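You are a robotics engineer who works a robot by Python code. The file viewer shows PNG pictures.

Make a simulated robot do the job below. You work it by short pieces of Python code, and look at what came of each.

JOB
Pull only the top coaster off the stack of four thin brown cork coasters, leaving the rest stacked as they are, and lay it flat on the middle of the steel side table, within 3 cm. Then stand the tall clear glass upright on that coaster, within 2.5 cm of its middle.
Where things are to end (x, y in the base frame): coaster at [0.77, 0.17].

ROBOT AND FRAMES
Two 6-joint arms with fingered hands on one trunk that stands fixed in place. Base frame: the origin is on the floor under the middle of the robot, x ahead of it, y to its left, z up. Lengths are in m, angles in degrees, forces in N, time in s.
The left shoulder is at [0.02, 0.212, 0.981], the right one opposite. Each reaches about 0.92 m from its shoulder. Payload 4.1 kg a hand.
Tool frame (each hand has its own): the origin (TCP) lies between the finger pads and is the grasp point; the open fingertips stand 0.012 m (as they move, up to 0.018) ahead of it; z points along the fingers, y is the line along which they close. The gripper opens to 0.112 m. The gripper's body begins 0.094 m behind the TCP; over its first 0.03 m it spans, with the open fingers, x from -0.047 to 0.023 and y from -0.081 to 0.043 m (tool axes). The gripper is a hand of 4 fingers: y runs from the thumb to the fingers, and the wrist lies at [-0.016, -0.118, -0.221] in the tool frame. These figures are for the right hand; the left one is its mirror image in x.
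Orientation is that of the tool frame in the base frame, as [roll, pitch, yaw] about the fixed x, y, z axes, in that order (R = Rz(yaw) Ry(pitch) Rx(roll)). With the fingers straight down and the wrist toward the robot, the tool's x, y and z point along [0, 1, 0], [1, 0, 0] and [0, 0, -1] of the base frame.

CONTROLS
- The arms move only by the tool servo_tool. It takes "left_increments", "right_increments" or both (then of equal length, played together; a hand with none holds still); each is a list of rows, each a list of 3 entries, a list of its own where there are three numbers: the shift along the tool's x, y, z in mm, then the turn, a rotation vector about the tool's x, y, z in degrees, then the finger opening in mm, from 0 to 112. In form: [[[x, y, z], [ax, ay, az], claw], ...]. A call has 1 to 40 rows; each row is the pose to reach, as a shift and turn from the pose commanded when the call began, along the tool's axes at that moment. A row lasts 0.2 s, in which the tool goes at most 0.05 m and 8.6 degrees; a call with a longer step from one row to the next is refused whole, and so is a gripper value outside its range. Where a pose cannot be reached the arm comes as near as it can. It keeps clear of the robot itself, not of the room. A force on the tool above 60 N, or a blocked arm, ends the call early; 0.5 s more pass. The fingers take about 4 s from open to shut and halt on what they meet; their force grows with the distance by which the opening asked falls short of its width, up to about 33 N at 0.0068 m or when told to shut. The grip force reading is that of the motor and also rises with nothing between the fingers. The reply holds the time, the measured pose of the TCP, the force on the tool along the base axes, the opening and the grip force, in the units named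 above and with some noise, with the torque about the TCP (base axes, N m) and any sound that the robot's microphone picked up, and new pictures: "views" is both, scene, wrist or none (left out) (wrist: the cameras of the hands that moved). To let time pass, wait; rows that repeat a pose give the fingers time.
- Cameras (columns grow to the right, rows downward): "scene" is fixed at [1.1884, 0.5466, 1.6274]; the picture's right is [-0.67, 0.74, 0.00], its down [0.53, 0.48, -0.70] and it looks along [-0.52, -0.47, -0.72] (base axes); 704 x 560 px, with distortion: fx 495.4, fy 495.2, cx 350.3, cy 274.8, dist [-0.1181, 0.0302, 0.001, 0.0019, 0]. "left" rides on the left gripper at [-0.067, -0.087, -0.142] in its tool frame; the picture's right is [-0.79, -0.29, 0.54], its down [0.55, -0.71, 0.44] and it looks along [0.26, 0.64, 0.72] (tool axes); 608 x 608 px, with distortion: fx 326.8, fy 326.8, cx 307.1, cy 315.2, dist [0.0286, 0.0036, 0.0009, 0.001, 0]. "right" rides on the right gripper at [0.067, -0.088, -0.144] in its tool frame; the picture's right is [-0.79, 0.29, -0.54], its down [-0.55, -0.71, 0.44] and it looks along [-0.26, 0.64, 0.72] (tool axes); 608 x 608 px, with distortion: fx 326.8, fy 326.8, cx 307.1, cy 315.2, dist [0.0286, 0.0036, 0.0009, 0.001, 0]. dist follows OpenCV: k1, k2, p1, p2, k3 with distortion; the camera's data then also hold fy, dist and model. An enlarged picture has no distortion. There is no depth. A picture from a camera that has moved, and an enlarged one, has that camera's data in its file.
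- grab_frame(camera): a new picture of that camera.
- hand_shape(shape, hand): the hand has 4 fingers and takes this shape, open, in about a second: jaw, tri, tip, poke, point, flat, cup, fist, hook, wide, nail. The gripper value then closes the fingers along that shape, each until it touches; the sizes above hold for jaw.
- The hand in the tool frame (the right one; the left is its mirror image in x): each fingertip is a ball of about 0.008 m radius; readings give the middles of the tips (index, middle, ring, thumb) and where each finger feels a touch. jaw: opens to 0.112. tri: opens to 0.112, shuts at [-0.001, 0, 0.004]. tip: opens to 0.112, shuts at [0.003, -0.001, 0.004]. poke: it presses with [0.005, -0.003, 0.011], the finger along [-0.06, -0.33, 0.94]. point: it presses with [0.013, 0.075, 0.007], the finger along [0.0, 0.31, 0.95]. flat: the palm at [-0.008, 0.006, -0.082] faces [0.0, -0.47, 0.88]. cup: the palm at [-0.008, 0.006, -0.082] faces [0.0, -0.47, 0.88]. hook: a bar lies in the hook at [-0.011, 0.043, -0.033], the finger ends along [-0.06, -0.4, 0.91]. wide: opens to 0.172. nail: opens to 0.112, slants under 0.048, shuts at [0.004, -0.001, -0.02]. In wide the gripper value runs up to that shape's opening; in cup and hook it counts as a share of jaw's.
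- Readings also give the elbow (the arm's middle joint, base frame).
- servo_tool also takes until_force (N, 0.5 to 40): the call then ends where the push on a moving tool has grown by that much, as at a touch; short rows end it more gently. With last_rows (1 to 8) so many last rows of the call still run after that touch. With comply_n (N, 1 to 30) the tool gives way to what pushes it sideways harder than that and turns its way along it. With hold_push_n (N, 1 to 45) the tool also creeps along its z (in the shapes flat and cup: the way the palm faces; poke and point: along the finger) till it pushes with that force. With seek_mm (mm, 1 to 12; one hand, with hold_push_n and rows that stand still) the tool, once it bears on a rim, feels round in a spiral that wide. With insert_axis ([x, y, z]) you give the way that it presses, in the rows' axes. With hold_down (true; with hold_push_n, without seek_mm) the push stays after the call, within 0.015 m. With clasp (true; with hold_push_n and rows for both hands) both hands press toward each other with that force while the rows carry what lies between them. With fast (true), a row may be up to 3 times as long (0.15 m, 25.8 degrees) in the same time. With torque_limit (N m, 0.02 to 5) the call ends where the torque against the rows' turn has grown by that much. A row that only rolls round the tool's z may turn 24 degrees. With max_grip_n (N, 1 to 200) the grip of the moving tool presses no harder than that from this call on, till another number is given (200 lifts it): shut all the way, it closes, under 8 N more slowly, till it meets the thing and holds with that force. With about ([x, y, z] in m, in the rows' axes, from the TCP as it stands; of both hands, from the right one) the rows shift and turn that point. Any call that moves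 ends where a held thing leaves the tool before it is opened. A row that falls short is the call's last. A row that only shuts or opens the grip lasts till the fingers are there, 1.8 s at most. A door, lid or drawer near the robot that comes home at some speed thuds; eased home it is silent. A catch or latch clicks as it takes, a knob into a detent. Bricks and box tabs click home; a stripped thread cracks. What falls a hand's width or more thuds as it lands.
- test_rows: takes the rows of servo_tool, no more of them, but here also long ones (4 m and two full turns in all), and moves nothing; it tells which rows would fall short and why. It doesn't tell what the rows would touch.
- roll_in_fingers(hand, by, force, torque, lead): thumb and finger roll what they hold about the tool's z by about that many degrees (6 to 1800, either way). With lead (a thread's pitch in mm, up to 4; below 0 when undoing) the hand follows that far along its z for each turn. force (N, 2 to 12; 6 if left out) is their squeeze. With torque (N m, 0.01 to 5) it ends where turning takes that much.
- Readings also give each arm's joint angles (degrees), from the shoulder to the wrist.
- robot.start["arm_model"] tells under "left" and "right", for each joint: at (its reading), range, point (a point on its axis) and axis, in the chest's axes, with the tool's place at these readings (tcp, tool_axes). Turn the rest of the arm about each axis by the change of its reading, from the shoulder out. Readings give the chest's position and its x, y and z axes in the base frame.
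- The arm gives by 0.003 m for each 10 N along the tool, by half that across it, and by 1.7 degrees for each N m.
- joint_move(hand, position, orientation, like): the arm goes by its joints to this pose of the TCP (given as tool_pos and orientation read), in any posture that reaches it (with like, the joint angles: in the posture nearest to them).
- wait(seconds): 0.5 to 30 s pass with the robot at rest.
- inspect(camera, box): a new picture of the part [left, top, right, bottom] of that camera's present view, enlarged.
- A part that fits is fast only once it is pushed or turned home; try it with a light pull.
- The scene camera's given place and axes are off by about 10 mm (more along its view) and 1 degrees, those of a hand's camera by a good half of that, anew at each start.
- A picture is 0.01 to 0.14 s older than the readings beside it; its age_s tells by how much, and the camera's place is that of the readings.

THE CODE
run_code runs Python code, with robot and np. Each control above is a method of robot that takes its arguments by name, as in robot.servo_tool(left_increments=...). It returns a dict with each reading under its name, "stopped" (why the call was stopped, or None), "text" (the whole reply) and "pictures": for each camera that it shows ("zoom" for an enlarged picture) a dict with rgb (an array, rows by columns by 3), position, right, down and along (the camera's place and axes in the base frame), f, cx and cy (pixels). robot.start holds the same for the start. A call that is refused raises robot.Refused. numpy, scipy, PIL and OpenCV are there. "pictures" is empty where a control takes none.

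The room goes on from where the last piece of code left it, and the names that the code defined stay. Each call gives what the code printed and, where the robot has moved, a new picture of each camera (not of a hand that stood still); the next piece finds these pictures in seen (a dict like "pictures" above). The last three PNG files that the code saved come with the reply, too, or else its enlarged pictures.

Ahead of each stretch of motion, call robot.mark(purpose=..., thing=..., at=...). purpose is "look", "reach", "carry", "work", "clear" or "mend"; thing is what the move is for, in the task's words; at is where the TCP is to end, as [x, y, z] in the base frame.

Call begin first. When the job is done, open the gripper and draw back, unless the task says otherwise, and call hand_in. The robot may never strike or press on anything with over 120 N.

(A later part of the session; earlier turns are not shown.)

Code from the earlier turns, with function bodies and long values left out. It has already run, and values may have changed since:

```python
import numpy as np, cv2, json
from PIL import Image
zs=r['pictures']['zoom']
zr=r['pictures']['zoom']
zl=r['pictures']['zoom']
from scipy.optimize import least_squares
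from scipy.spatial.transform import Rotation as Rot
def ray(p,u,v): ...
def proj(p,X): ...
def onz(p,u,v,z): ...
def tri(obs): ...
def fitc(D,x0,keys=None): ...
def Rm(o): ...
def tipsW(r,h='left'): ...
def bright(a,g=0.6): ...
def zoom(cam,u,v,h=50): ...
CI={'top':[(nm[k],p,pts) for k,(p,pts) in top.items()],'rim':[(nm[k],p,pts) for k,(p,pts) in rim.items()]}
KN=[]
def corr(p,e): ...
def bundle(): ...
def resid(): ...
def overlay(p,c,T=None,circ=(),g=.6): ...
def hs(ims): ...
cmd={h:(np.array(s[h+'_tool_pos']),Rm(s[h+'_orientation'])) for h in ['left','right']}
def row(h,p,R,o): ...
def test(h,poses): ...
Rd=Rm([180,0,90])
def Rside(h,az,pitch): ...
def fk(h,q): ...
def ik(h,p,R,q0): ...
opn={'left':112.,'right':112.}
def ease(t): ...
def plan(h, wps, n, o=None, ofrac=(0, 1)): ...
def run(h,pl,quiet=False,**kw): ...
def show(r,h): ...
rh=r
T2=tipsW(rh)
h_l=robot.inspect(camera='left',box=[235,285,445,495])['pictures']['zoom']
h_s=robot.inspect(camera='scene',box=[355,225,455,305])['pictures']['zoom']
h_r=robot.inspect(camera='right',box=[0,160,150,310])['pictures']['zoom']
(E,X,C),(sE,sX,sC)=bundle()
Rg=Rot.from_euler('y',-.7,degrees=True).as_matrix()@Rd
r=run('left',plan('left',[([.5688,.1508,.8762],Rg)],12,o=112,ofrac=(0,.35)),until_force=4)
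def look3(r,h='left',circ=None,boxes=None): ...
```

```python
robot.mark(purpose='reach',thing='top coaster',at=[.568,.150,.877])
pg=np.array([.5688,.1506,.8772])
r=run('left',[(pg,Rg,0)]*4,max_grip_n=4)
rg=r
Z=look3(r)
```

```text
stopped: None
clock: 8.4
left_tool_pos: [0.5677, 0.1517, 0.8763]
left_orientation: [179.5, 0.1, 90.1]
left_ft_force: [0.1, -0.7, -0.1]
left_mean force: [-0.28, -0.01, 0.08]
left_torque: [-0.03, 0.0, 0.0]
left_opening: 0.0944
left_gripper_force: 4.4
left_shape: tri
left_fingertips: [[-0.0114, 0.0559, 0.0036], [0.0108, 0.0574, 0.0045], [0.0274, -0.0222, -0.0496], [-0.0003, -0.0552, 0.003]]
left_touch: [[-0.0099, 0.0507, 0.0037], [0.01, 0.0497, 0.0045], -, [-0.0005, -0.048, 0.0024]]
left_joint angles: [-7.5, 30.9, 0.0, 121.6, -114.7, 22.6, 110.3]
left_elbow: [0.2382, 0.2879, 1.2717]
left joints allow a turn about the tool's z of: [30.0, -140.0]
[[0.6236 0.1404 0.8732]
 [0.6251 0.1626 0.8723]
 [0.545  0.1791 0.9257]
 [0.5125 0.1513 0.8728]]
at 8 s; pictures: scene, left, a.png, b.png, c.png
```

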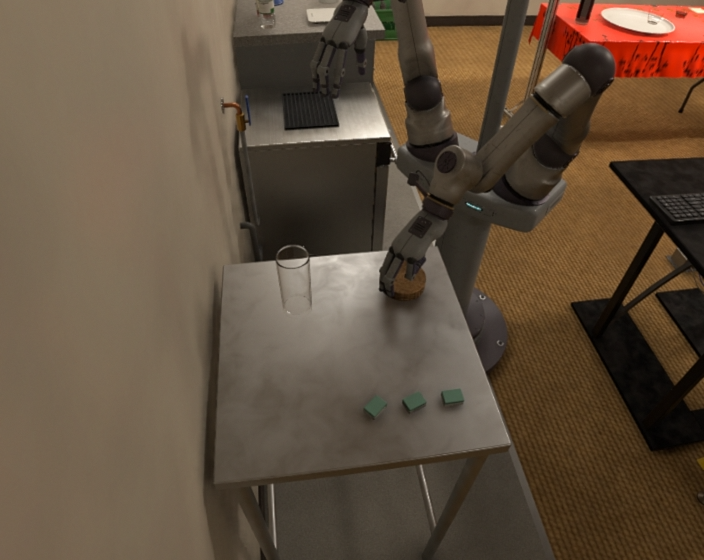

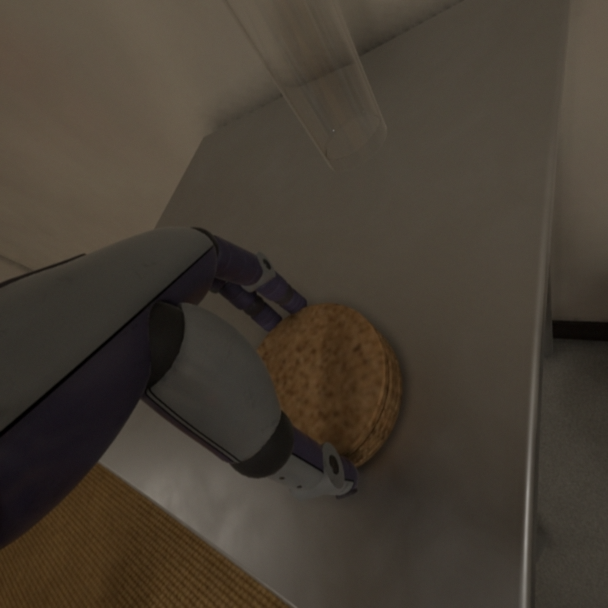

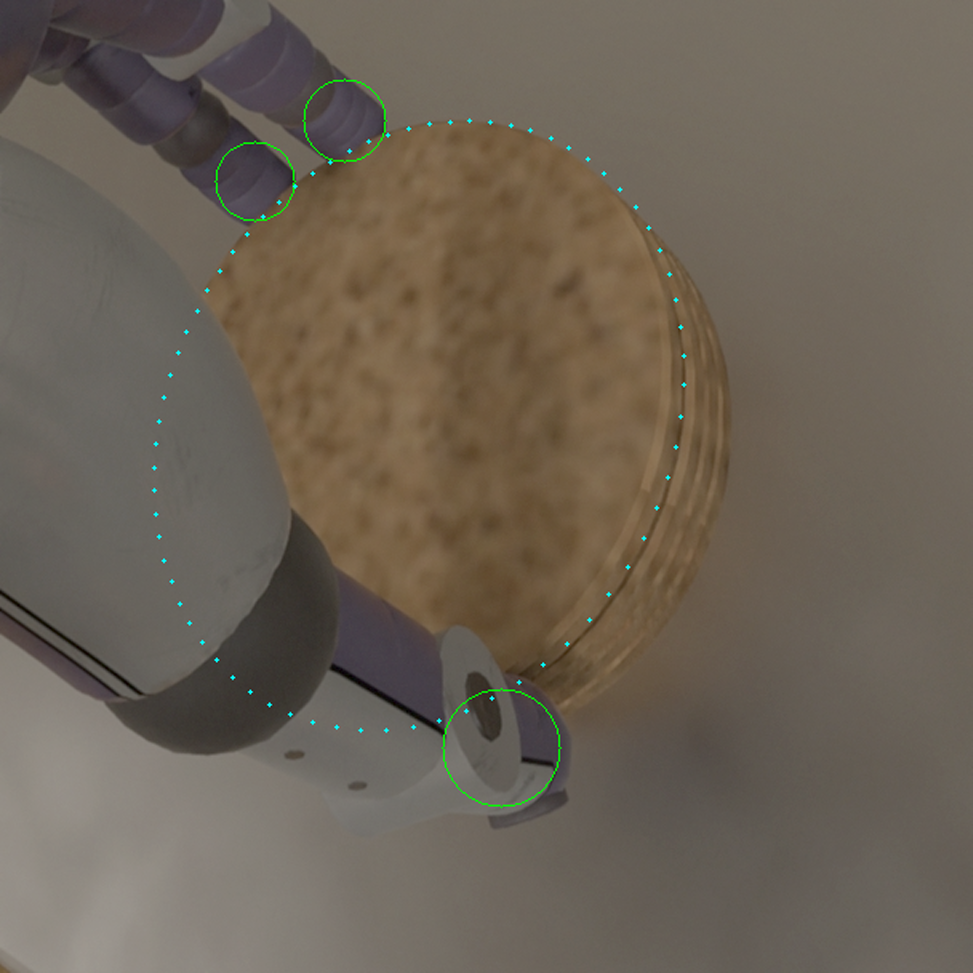

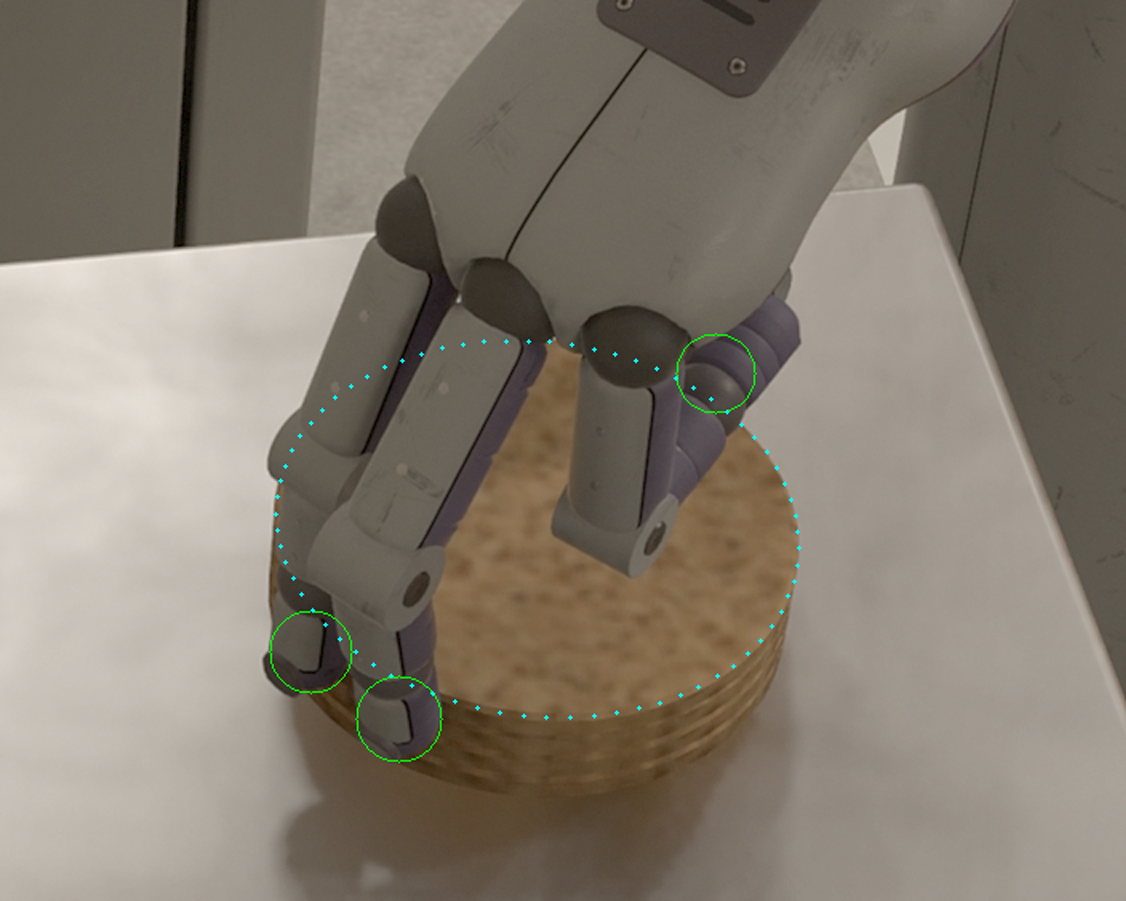

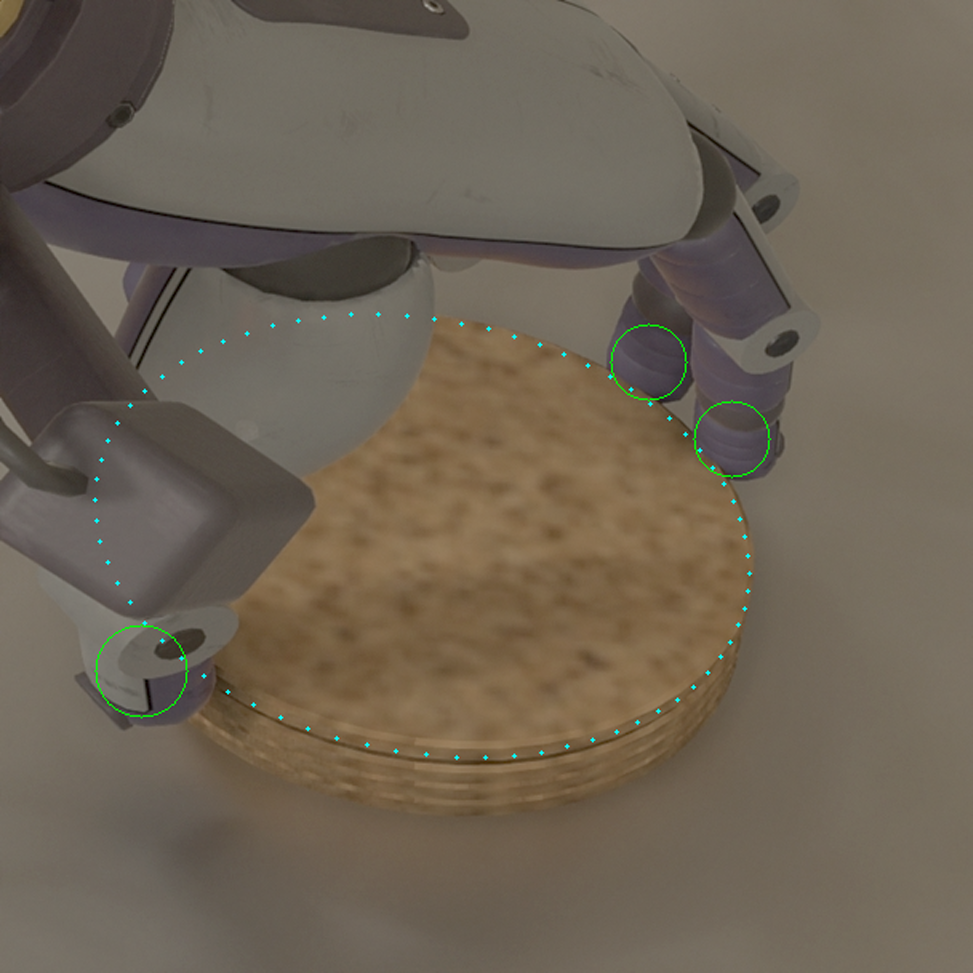

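```python
robot.mark(purpose='work',thing='top coaster',at=[.571,.151,.905])
r=run('left',plan('left',[(pg+[0,0,.014],Rg),(pg+[.003,0,.028],Rg)],7))
Z=look3(r,circ=[],boxes={'left':[215,270,475,540],'scene':[355,225,455,305],'right':[0,160,150,310]})
```

```text
stopped: None
clock: 10.2
left_tool_pos: [0.5735, 0.1523, 0.9039]
left_orientation: [179.5, 0.1, 90.1]
left_ft_force: [0.8, 0.4, -0.6]
left_torque: [-0.02, -0.03, -0.01]
left_opening: 0.0959
left_gripper_force: 4.6
left_shape: tri
left_fingertips: [[-0.0105, 0.0549, 0.0047], [0.0115, 0.0561, 0.004], [0.0272, -0.0234, -0.0574], [0.0003, -0.0566, 0.0045]]
left_touch: [[-0.0102, 0.0488, 0.0045], [0.0093, 0.0484, 0.0047], -, [0.0014, -0.049, 0.0023]]
left_joint angles: [-10.3, 28.8, 0.0, 119.6, -101.8, 22.6, 99.0]
left_elbow: [0.229, 0.2831, 1.2815]
left joints allow a turn about the tool's z of: [20.0, -130.0]
[[0.6285 0.1419 0.8997]
 [0.6296 0.1639 0.9004]
 [0.5496 0.1796 0.961 ]
 [0.5169 0.1525 0.8989]]
at 10 s; pictures: scene, left, a.png, b.png, c.png
```

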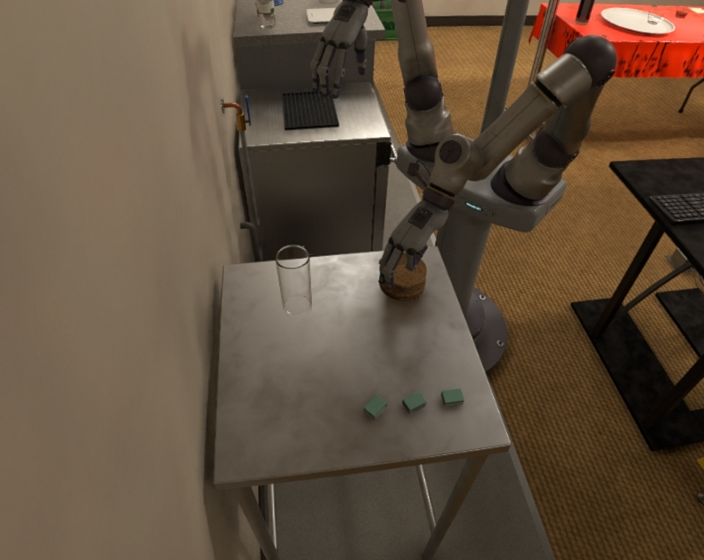

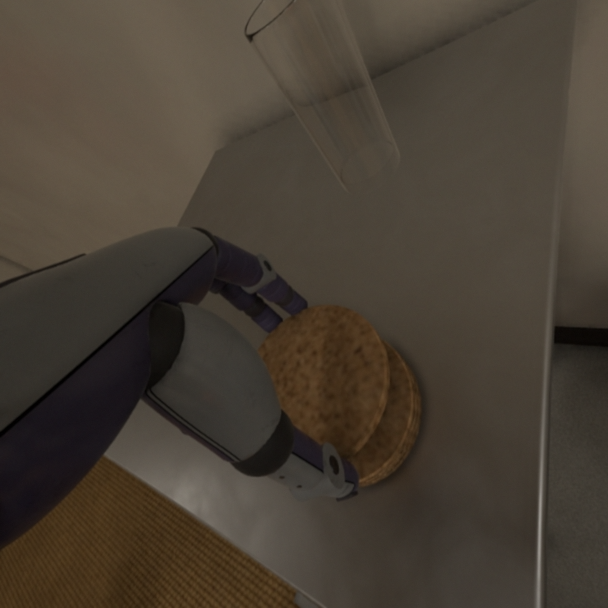

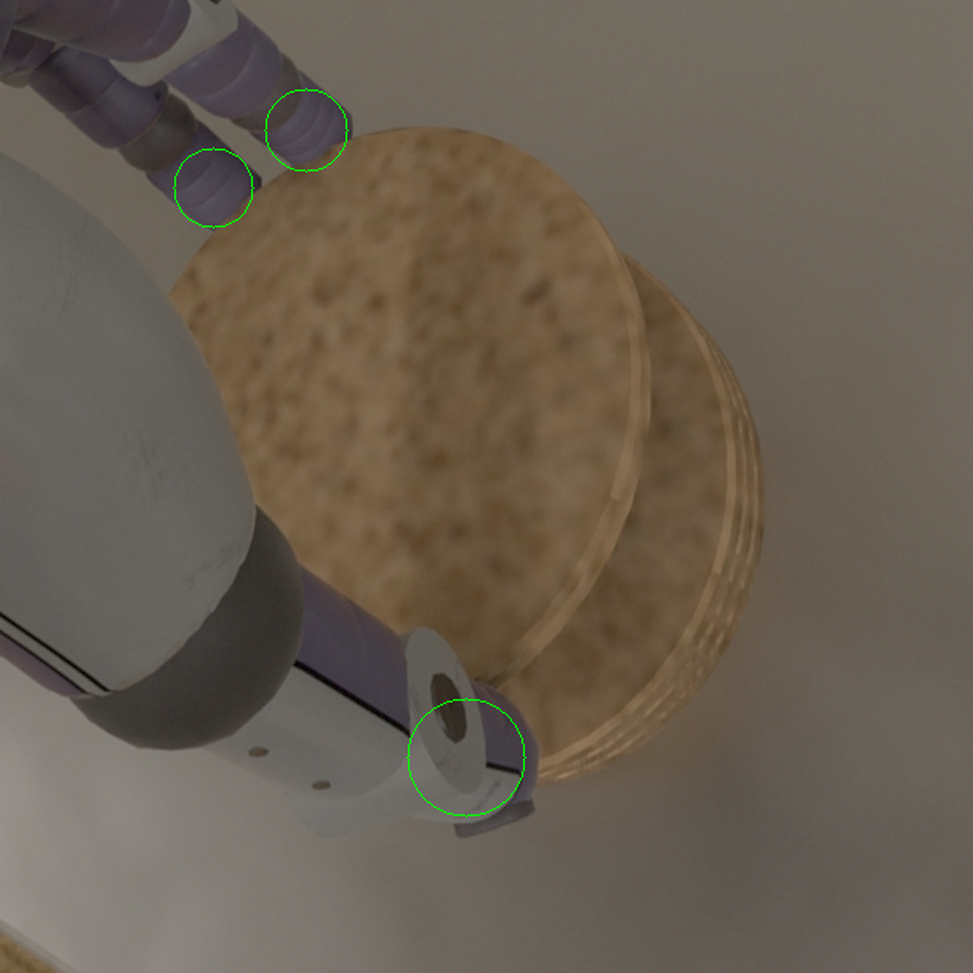

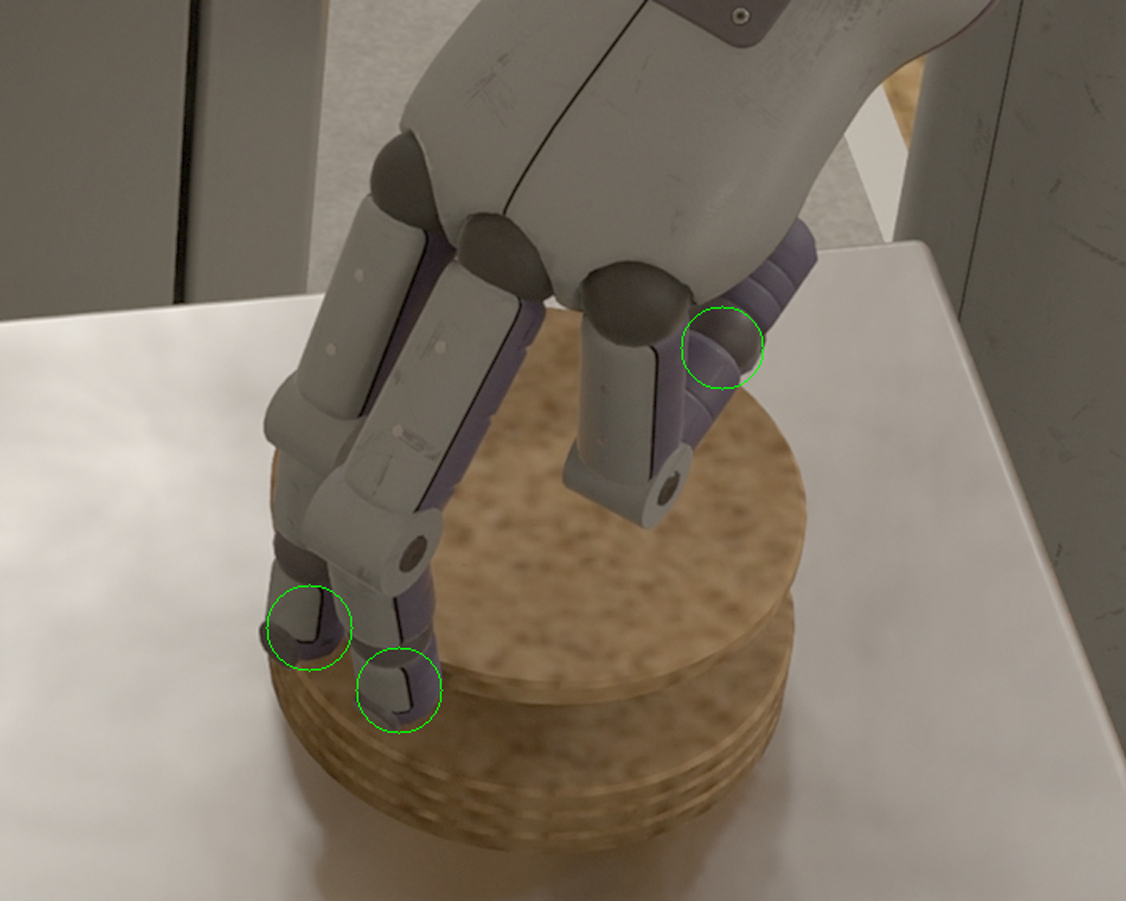

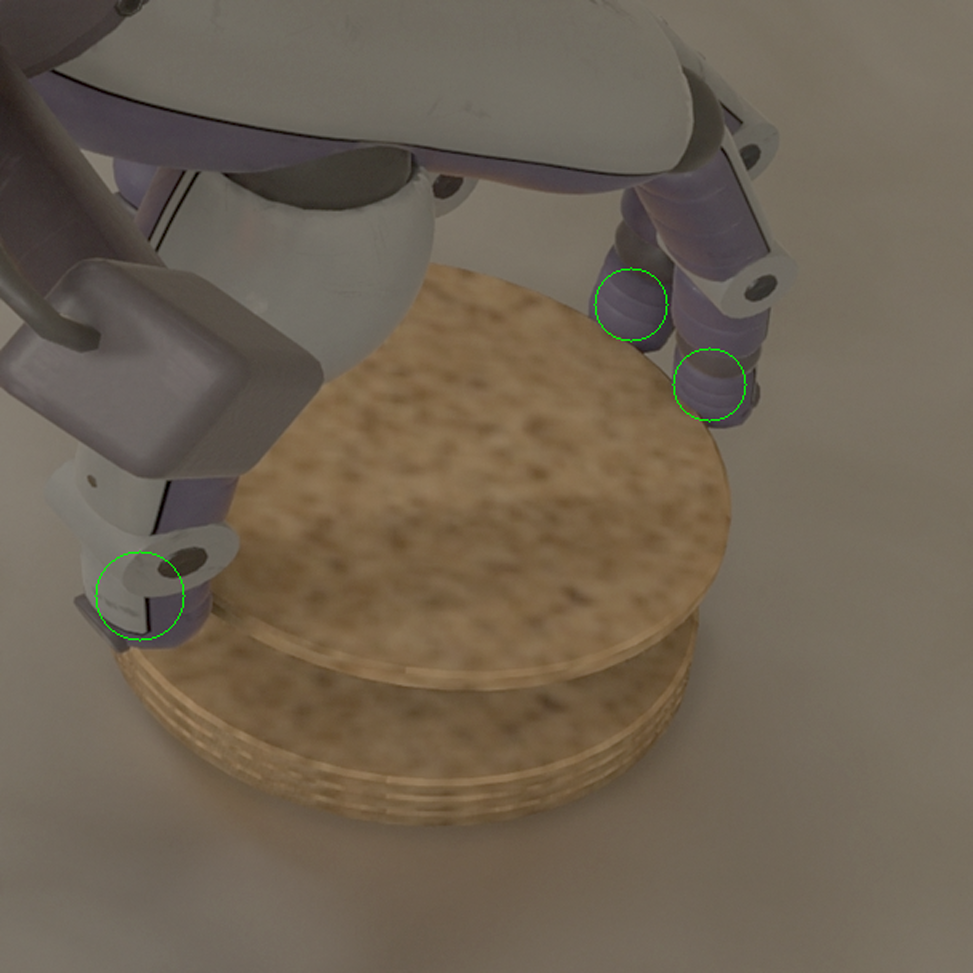

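```python
robot.mark(purpose='carry',thing='top coaster',at=[.768,.169,.862])
r=run('left',plan('left',[([.66,.159,.908],Rg),([.75,.167,.893],Rg),([.768,.169,.870],Rg)],13))
if not r['stopped']:
    r=run('left',[(np.array([.768,.169,.870-.0015*i]),Rg,0) for i in range(1,9)],until_force=2)
Z=look3(r,circ=[[.77,.17,.856,.05]],boxes={'left':[215,270,475,540],'scene':[290,280,400,380],'right':[60,110,220,270]})
```

```text
stopped: None
clock: 13.1
left_tool_pos: [0.7668, 0.1719, 0.8695]
left_orientation: [179.4, 0.0, 90.1]
left_ft_force: [0.1, -0.6, 0.4]
left_torque: [-0.02, 0.0, 0.01]
left_opening: 0.0959
left_gripper_force: 4.1
left_shape: tri
left_fingertips: [[-0.0105, 0.0549, 0.0047], [0.0115, 0.0561, 0.004], [0.0272, -0.0234, -0.0574], [0.0003, -0.0566, 0.0045]]
left_touch: [[-0.0095, 0.049, 0.0048], [0.0098, 0.0489, 0.0044], -, [0.0016, -0.0486, 0.0026]]
left_joint angles: [-9.9, 60.5, 0.0, 56.3, -42.2, 33.9, 32.8]
left_elbow: [0.3552, 0.2091, 1.1415]
left joints allow a turn about the tool's z of: [30.0, -40.0]
stopped: stopped in row 7 (left hand): the force on the tool changed by as much as was asked; the commanded pose now lies on the row's line, as far along as the tool got
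clock: 15.0
left_tool_pos: [0.7672, 0.1691, 0.8632]
left_orientation: [179.4, -0.1, 90.2]
left_ft_force: [0.2, -0.2, 0.7]
left_torque: [-0.02, 0.03, -0.03]
left_opening: 0.096
left_gripper_force: 4.3
left_shape: tri
left_fingertips: [[-0.0105, 0.0549, 0.0047], [0.0115, 0.0561, 0.004], [0.0272, -0.0234, -0.0574], [0.0003, -0.0566, 0.0045]]
left_touch: [[-0.0091, 0.049, 0.005], [0.0097, 0.0483, 0.0043], -, [-0.0003, -0.0506, 0.0045]]
left_joint angles: [-9.6, 60.9, 0.0, 57.3, -43.5, 32.8, 34.1]
left_elbow: [0.3577, 0.2068, 1.14]
left joints allow a turn about the tool's z of: [0.0, -40.0]
stopped in row 7 (left hand): the force on the tool changed by as much as was asked; the commanded pose now lies on the row's line, as far along as the tool got
[[0.8222 0.1588 0.8591]
 [0.8233 0.1808 0.8598]
 [0.7431 0.1961 0.9204]
 [0.7106 0.1692 0.8581]]
at 15 s; pictures: scene, left, a.png, b.png, c.png
```

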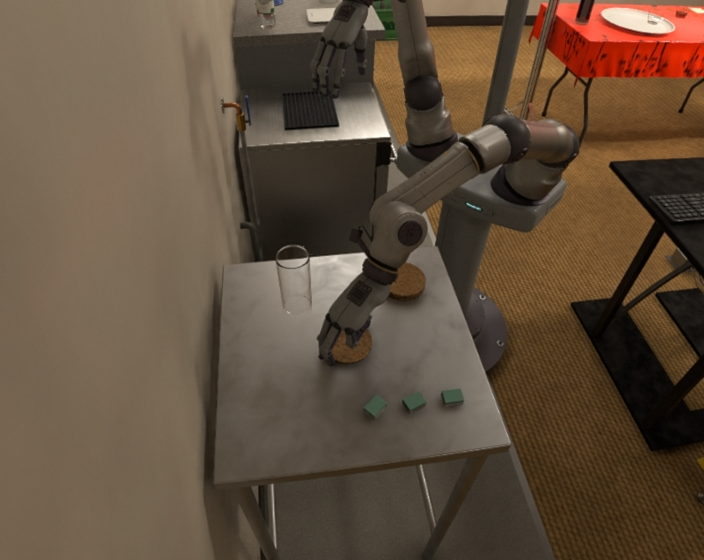

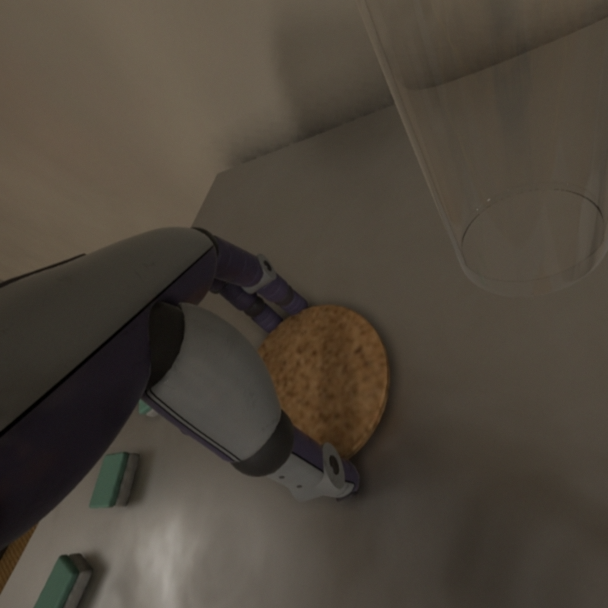

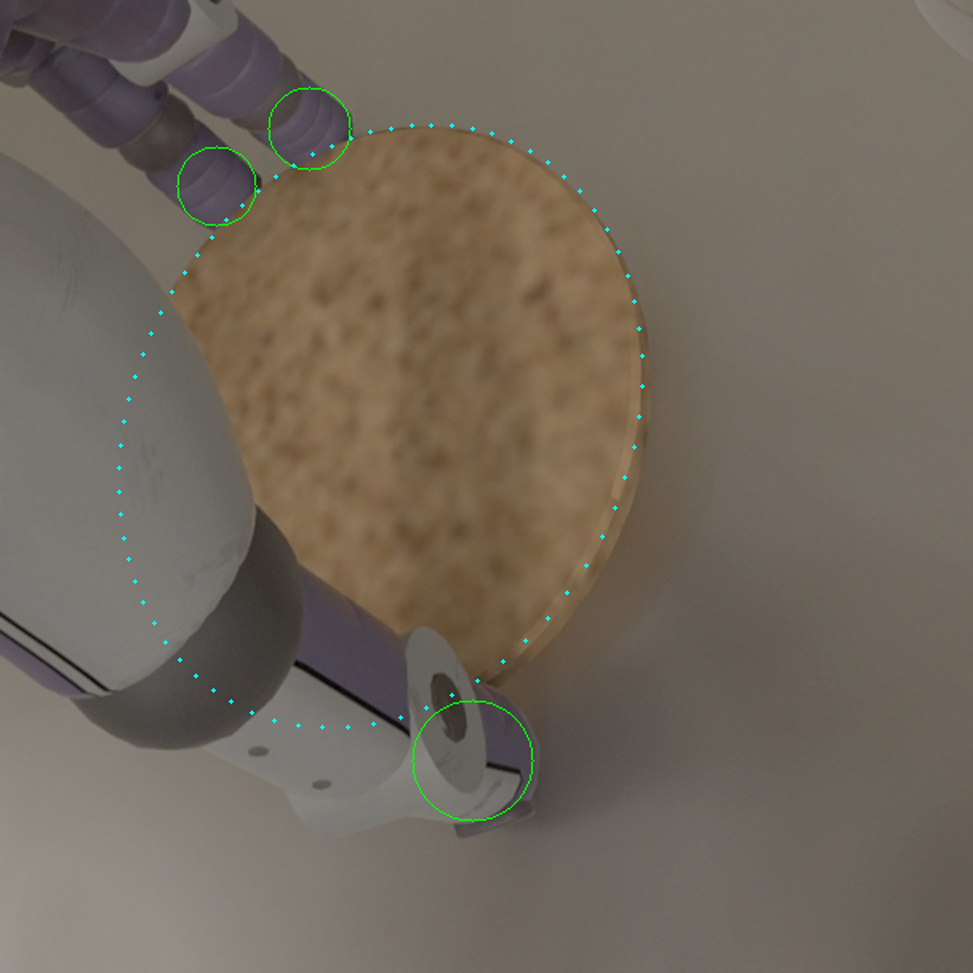

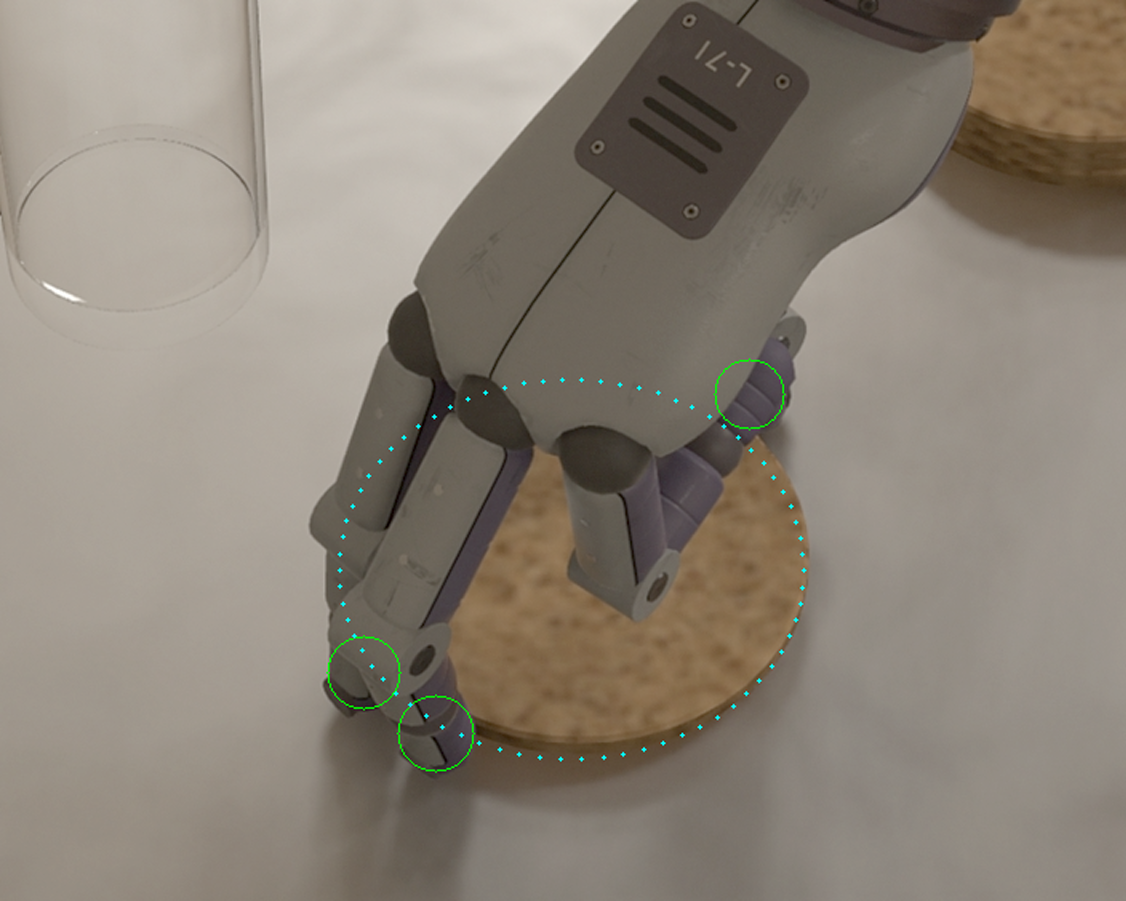

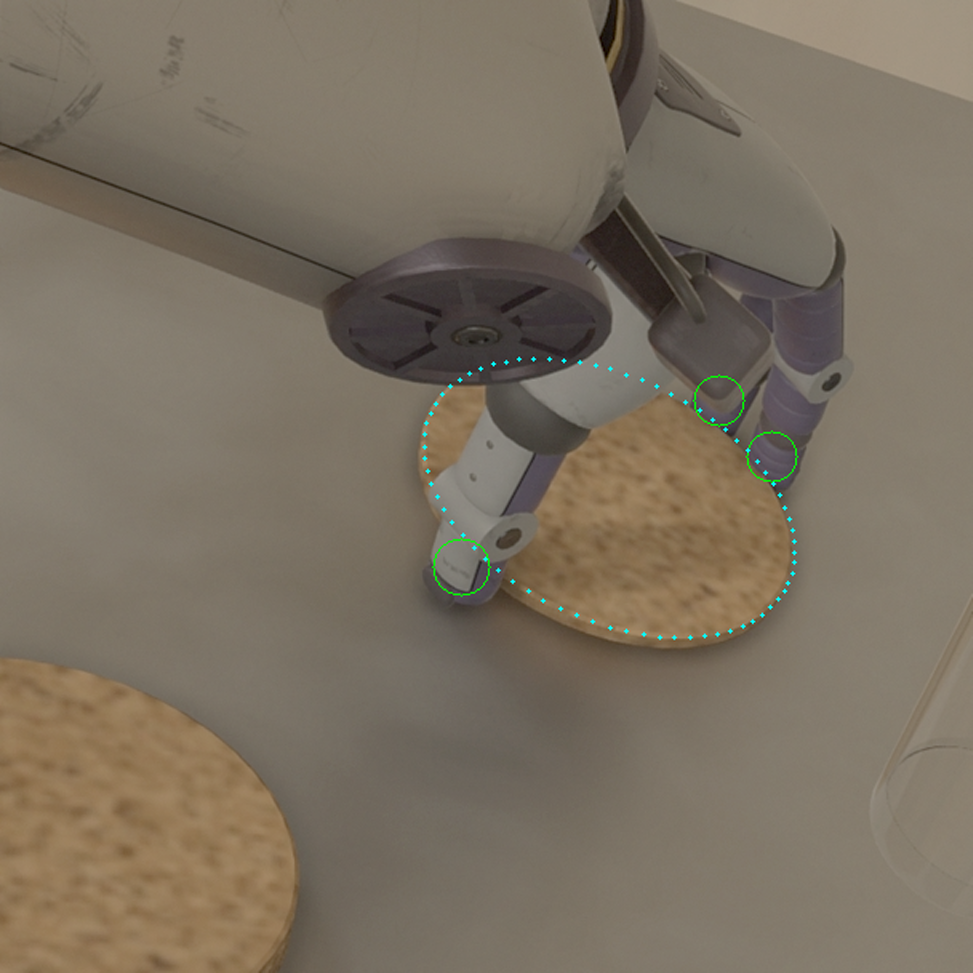

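```python
qn=np.array(r['left_joint angles']);print(fk('left',qn)[0],cmd['left'][0])
GL=C['rim'][:2].copy()
# check the glass foot in the near view
pl_=seen['left'];q_=corr(pl_,E['left'])
pts=np.array([onz(q_,u,v,.8505) for u,v in [(459,258),(470,280),(495,293),(530,296),(565,286),(595,266)]])
f=least_squares(lambda x:np.hypot(*(pts[:,:2]-x).T)-.0315,GL);print('foot',f.x,f.fun,GL)
HP=np.array([[-.012,.064,.004],[.011,.064,.004],[.034,.064,0],[0,-.064,.003],[-.012,.06,-.04],[.04,.06,-.04],[0,-.055,-.04],[-.067,-.087,-.142],[.008,.006,-.082],[.04,.02,-.09],[.016,-.118,-.221]])
HR=np.array([.01,.01,.01,.011,.013,.013,.016,.035,.02,.02,.06])
def clear(p,R):
    W=p+HP@R.T
    dg=np.hypot(np.maximum(np.hypot(*(W[:,:2]-GL).T)-.033,0),np.maximum(W[:,2]-1.0,0))-HR
    return dg.min(),(W[:,2]-HR).min()
pu=np.array([.735,.175,.935])
qu,e=ik('left',pu,Rg,qn);print(qu.round(),e)
for az in [-25,-35,-45,-55,-65]:
  for pit in [10,18]:
    R=Rside('left',az,pit);g=np.r_[GL,.945];pre=g-.095*R[:,2]
    q1,e1=ik('left',pre,R,[-15,50,0,90,0,-40,70]);q2,e2=ik('left',g,R,q1);q3,e3=ik('left',np.array([.768,.169,.951]),R,q2)
    cl=np.array([clear(*fk('left',qu+(q1-qu)*t)[:2]) for t in np.linspace(0,1,21)]).min(0)
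    print(az,pit,q1.round(),q2.round(),q3.round(),round(e1+e2+e3,4),cl)
```

```text
[0.7675 0.1703 0.8622] [0.7672 0.1691 0.8632]
foot [0.7729 0.0334] [-0.0008 -0.      0.0003  0.0005 -0.0003 -0.0007] [0.7697 0.0348]
[-12.  51.   0.  65. -42.  36.  34.] 5.863541114586306e-10
-25 10 [-25.  51.   0. 101.  44. -66.  46.] [-24.  63.   0.  75.  49. -55.  34.] [-12.  54.   0.  88.  34. -53.  44.] 0.0 [-0.013   0.9083]
-25 18 [-26.  47.   0.  97.  54. -57.  31.] [-24.  60.   0.  72.  59. -49.  19.] [-12.  51.   0.  84.  44. -44.  29.] 0.0 [-0.013   0.9147]
-35 10 [-19.  48.   0. 106.  28. -60.  52.] [-21.  60.   0.  82.  35. -50.  43.] [ -8.  51.   0.  92.  18. -48.  53.] 0.0 [-0.013   0.9042]
-35 18 [-21.  44.   0. 101.  39. -49.  37.] [-21.  57.   0.  78.  46. -41.  27.] [ -9.  49.   0.  88.  28. -38.  39.] 0.0 [-0.013   0.9125]
-45 10 [-13.  46.   0. 108.  10. -54.  59.] [-17.  58.   0.  86.  18. -45.  53.] [ -4.  50.   0.  94.  -1. -44.  64.] 0.0 [-0.01    0.8996]
-45 18 [-15.  42.   0. 103.  20. -41.  46.] [-18.  55.   0.  82.  29. -35.  38.] [ -5.  48.   0.  91.   7. -33.  53.] 0.0 [-0.01    0.9098]
-55 10 [ -6.  46.   0. 106. -10. -49.  69.] [-13.  57.   0.  88.  -1. -41.  65.] [  1.  51.   0.  93. -22. -42.  78.] 0.0 [0.0145 0.895 ]
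-55 18 [ -9.  42.   0. 102.  -3. -35.  60.] [-14.  55.   0.  85.   7. -30.  54.] [ -1.  48.   0.  91. -18. -32.  71.] 0.0 [0.014  0.9066]
-65 10 [  0.  48.   0. 100. -33. -45.  83.] [ -8.  57.   0.  87. -24. -39.  79.] [  6.  52.   0.  89. -45. -42.  93.] 0.0 [0.0493 0.8927]
-65 18 [ -3.  44.   0.  98. -31. -33.  80.] [-10.  55.   0.  86. -20. -29.  73.] [  5.  50.   0.  89. -46. -33.  91.] 0.0 [0.0519 0.9044]
at 15 s; pictures: none, as the robot has not moved
```

```python
GL=np.array([.7712,.0341])
cmd['left']=(np.array([.768,.169,.8632]),Rg);opn['left']=112.
pu=np.array([.742,.175,.93])
robot.mark(purpose='clear',thing='top coaster',at=pu.tolist())
p0=cmd['left'][0]
pl=[(p0,Rg,112.)]+plan('left',[(p0+[-.0005,0,.02],Rg),(pu,Rg)],7)
r=run('left',pl)
qn=np.array(r['left_joint angles'])
Rs=Rside('left',-65,14);g=np.r_[GL,.945];pre=g-.095*Rs[:,2]
q1,e1=ik('left',pre,Rs,[-3,45,0,98,-31,-38,80]);print(pre,q1,e1)
for t in np.linspace(0,1,6):
    a,b,_=fk('left',qn+(q1-qn)*t);print(a,clear(a,b))
z=robot.inspect(camera='scene',box=[260,230,450,390])['pictures']['zoom']
Image.fromarray(overlay(z,'scene',None,[[.77,.17,.856,.05]])).save('a.png')
```

```text
stopped: None
clock: 18.4
left_tool_pos: [0.7419, 0.1727, 0.929]
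left_orientation: [179.3, -0.1, 90.2]
left_ft_force: [0.8, 0.0, 0.1]
left_torque: [-0.02, 0.02, 0.0]
left_opening: 0.1072
left_gripper_force: 0.0
left_shape: tri
left_fingertips: [[-0.0123, 0.0637, 0.0044], [0.0107, 0.0641, 0.0037], [0.0276, -0.0217, -0.0457], [-0.0003, -0.0642, 0.0012]]
left_joint angles: [-12.0, 52.3, 0.0, 62.9, -41.8, 36.3, 33.3]
left_elbow: [0.3311, 0.2203, 1.1885]
left joints allow a turn about the tool's z of: [30.0, -50.0]
[0.7322 0.1176 0.968 ] [ -1.2658  46.0749   0.      99.0144 -32.3046 -38.8595  81.5108] 4.986072224490202e-10
[0.7419 0.1729 0.9289] (np.float64(0.08446691112494652), np.float64(0.9141014153374201))
[0.7541 0.1474 0.9178] (np.float64(0.07273466731661696), np.float64(0.8979767392975238))
[0.7585 0.1262 0.9172] (np.float64(0.06124950683067267), np.float64(0.895220877543215))
[0.7559 0.1127 0.9264] (np.float64(0.05224918632812732), np.float64(0.9007359219774681))
[0.7471 0.1093 0.9441] (np.float64(0.05258875025533745), np.float64(0.9095717863687791))
[0.7322 0.1176 0.968 ] (np.float64(0.06371593007358517), np.float64(0.9249917521133664))
at 18 s; pictures: scene, left, a.png
```

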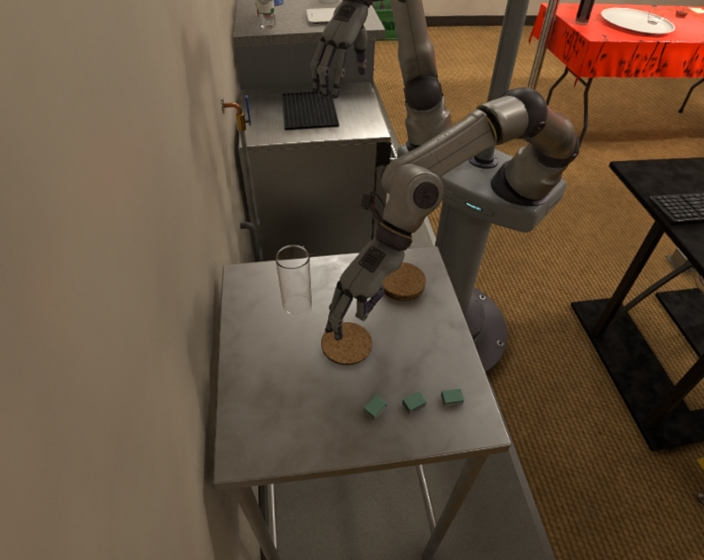

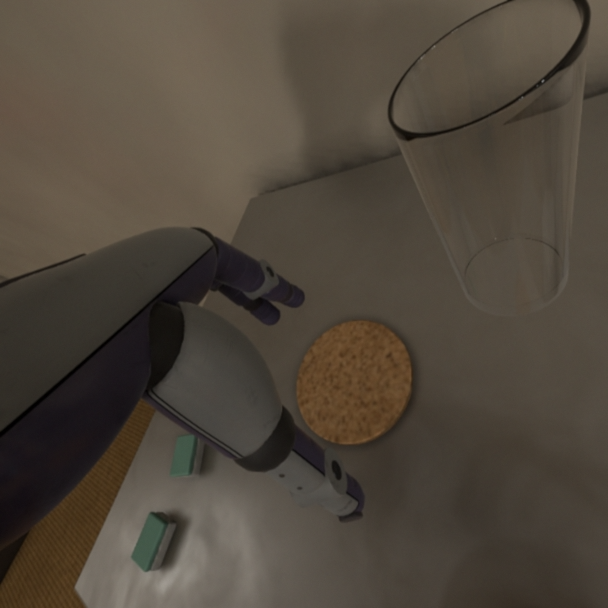

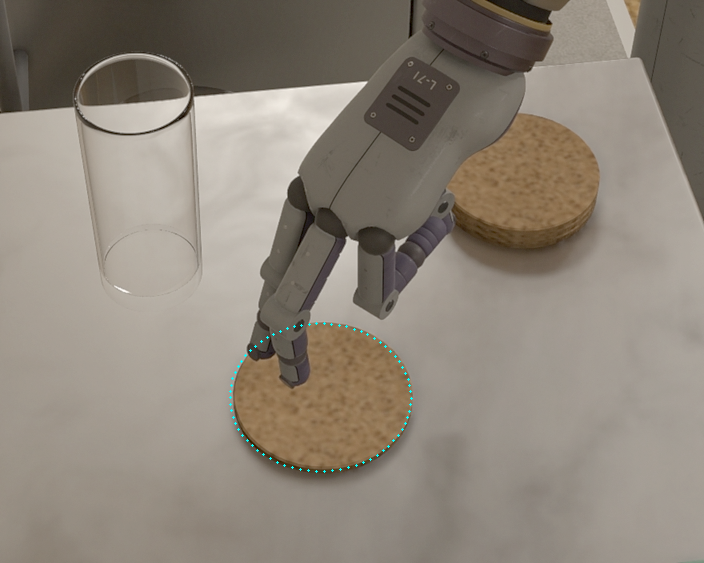

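```python
zc=robot.inspect(camera='left',box=[280,305,430,455])['pictures']['zoom']
zg=robot.inspect(camera='left',box=[375,0,608,233])['pictures']['zoom']
robot.mark(purpose='reach',thing='tall clear glass',at=pre.tolist())
r=robot.hand_shape(shape='jaw',hand='left')
eul=Rot.from_matrix(Rs).as_euler('xyz',degrees=True);print(eul)
r=robot.joint_move(hand='left',position=pre.tolist(),orientation=eul.tolist(),like=q1.tolist());show(r,'left')
cmd['left']=(pre.copy(),Rs)
Image.fromarray(hs([overlay(zc,'left',None,[[.77,.17,.856,.05]]),overlay(zg,'left',None,[[*GL,.998,.0323]])])).save('a.png')
```

```text
[-180.   76.  115.]
stopped: None
clock: 21.6
left_tool_pos: [0.7318, 0.1167, 0.9691]
left_orientation: [179.4, 75.9, 114.5]
left_ft_force: [-0.8, -1.0, 0.1]
left_torque: [-0.05, 0.02, -0.03]
left_opening: 0.1072
left_gripper_force: 0.1
left_shape: jaw
left_fingertips: [[-0.0123, 0.0637, 0.0044], [0.0107, 0.0641, 0.0037], [0.0334, 0.0641, 0.0], [-0.0003, -0.0642, 0.0012]]
left_joint angles: [-1.3, 46.1, 0.0, 98.9, -32.1, -38.7, 81.2]
left_elbow: [0.3152, 0.2865, 1.1997]
at 22 s; pictures: scene, left, a.png
```

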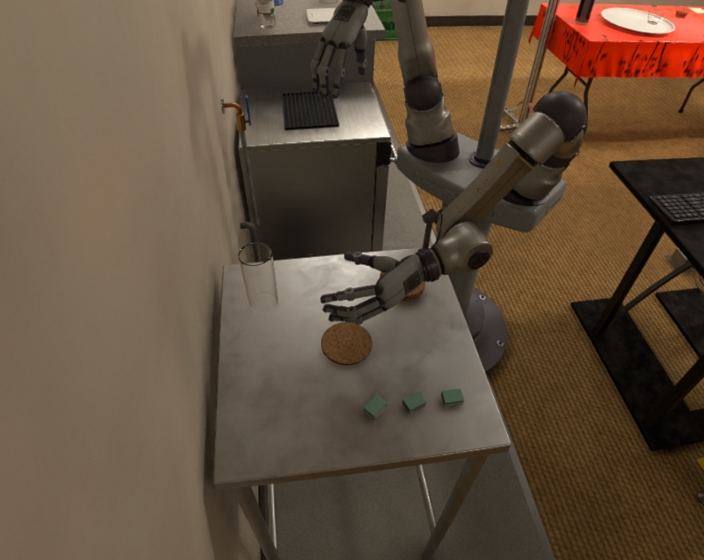

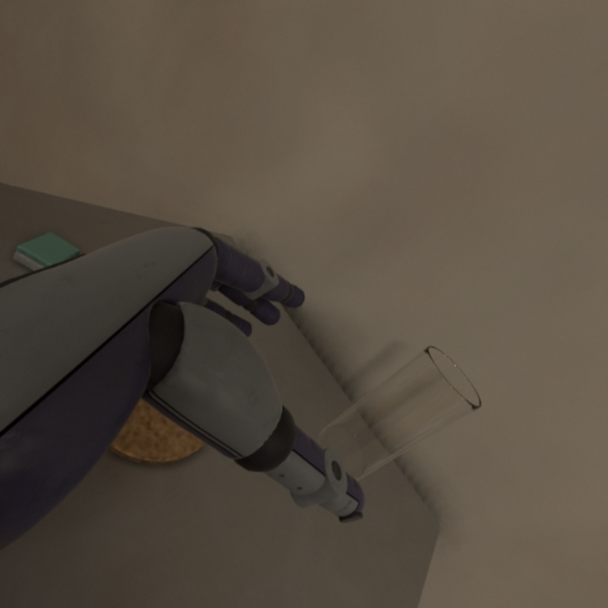

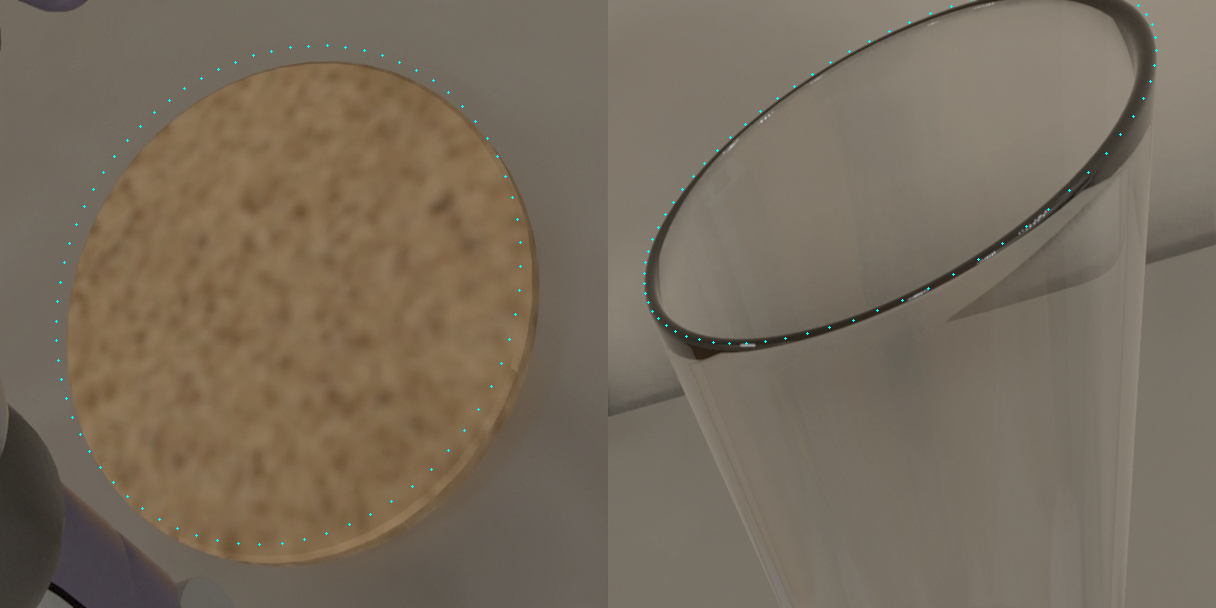

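```python
print(r['text'])
g_s=robot.inspect(camera='scene',box=[205,225,315,320])['pictures']['zoom']
g_l=robot.inspect(camera='left',box=[305,320,505,520])['pictures']['zoom']
fr=robot.grab_frame(camera='right')['pictures']['right']
Image.fromarray(bright(g_s['rgb'])).save('a.png');Image.fromarray(bright(g_l['rgb'])).save('b.png');Image.fromarray(bright(fr['rgb'])).save('c.png')
```

```text
clock: 21.6
left_tool_pos: [0.7318, 0.1167, 0.9691]
left_orientation: [179.4, 75.9, 114.5]
left_ft_force: [-0.8, -1.0, 0.1]
left_torque: [-0.05, 0.02, -0.03]
left_opening: 0.1072
left_gripper_force: 0.1
left_shape: jaw
left_fingertips: [[-0.0123, 0.0637, 0.0044], [0.0107, 0.0641, 0.0037], [0.0334, 0.0641, 0.0], [-0.0003, -0.0642, 0.0012]]
left_joint angles: [-1.3, 46.1, 0.0, 98.9, -32.1, -38.7, 81.2]
left_elbow: [0.3152, 0.2865, 1.1997]
right_tool_pos: [0.4454, -0.1281, 1.181]
right_orientation: [-180.0, -0.1, 100.7]
right_ft_force: [0.1, 0.3, -0.2]
right_torque: [-0.01, 0.02, 0.03]
right_opening: 0.1115
right_gripper_force: 0.0
right_shape: jaw
right_fingertips: [[0.0122, 0.0631, 0.0033], [-0.0113, 0.0652, 0.0041], [-0.0335, 0.0645, -0.0002], [0.0001, -0.0645, 0.0027]]
right_joint angles: [-38.9, 5.4, 0.0, 96.7, -35.8, 59.3, 35.3]
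right_elbow: [0.0754, -0.299, 1.3422]
chest position: [0.0004, 0.0007, 0.9806]
chest axes: [[1.0, 0.0, 0.0], [0.0, 1.0, 0.0], [0.0, 0.0, 1.0]]
at 22 s; pictures: a.png, b.png, c.png
```

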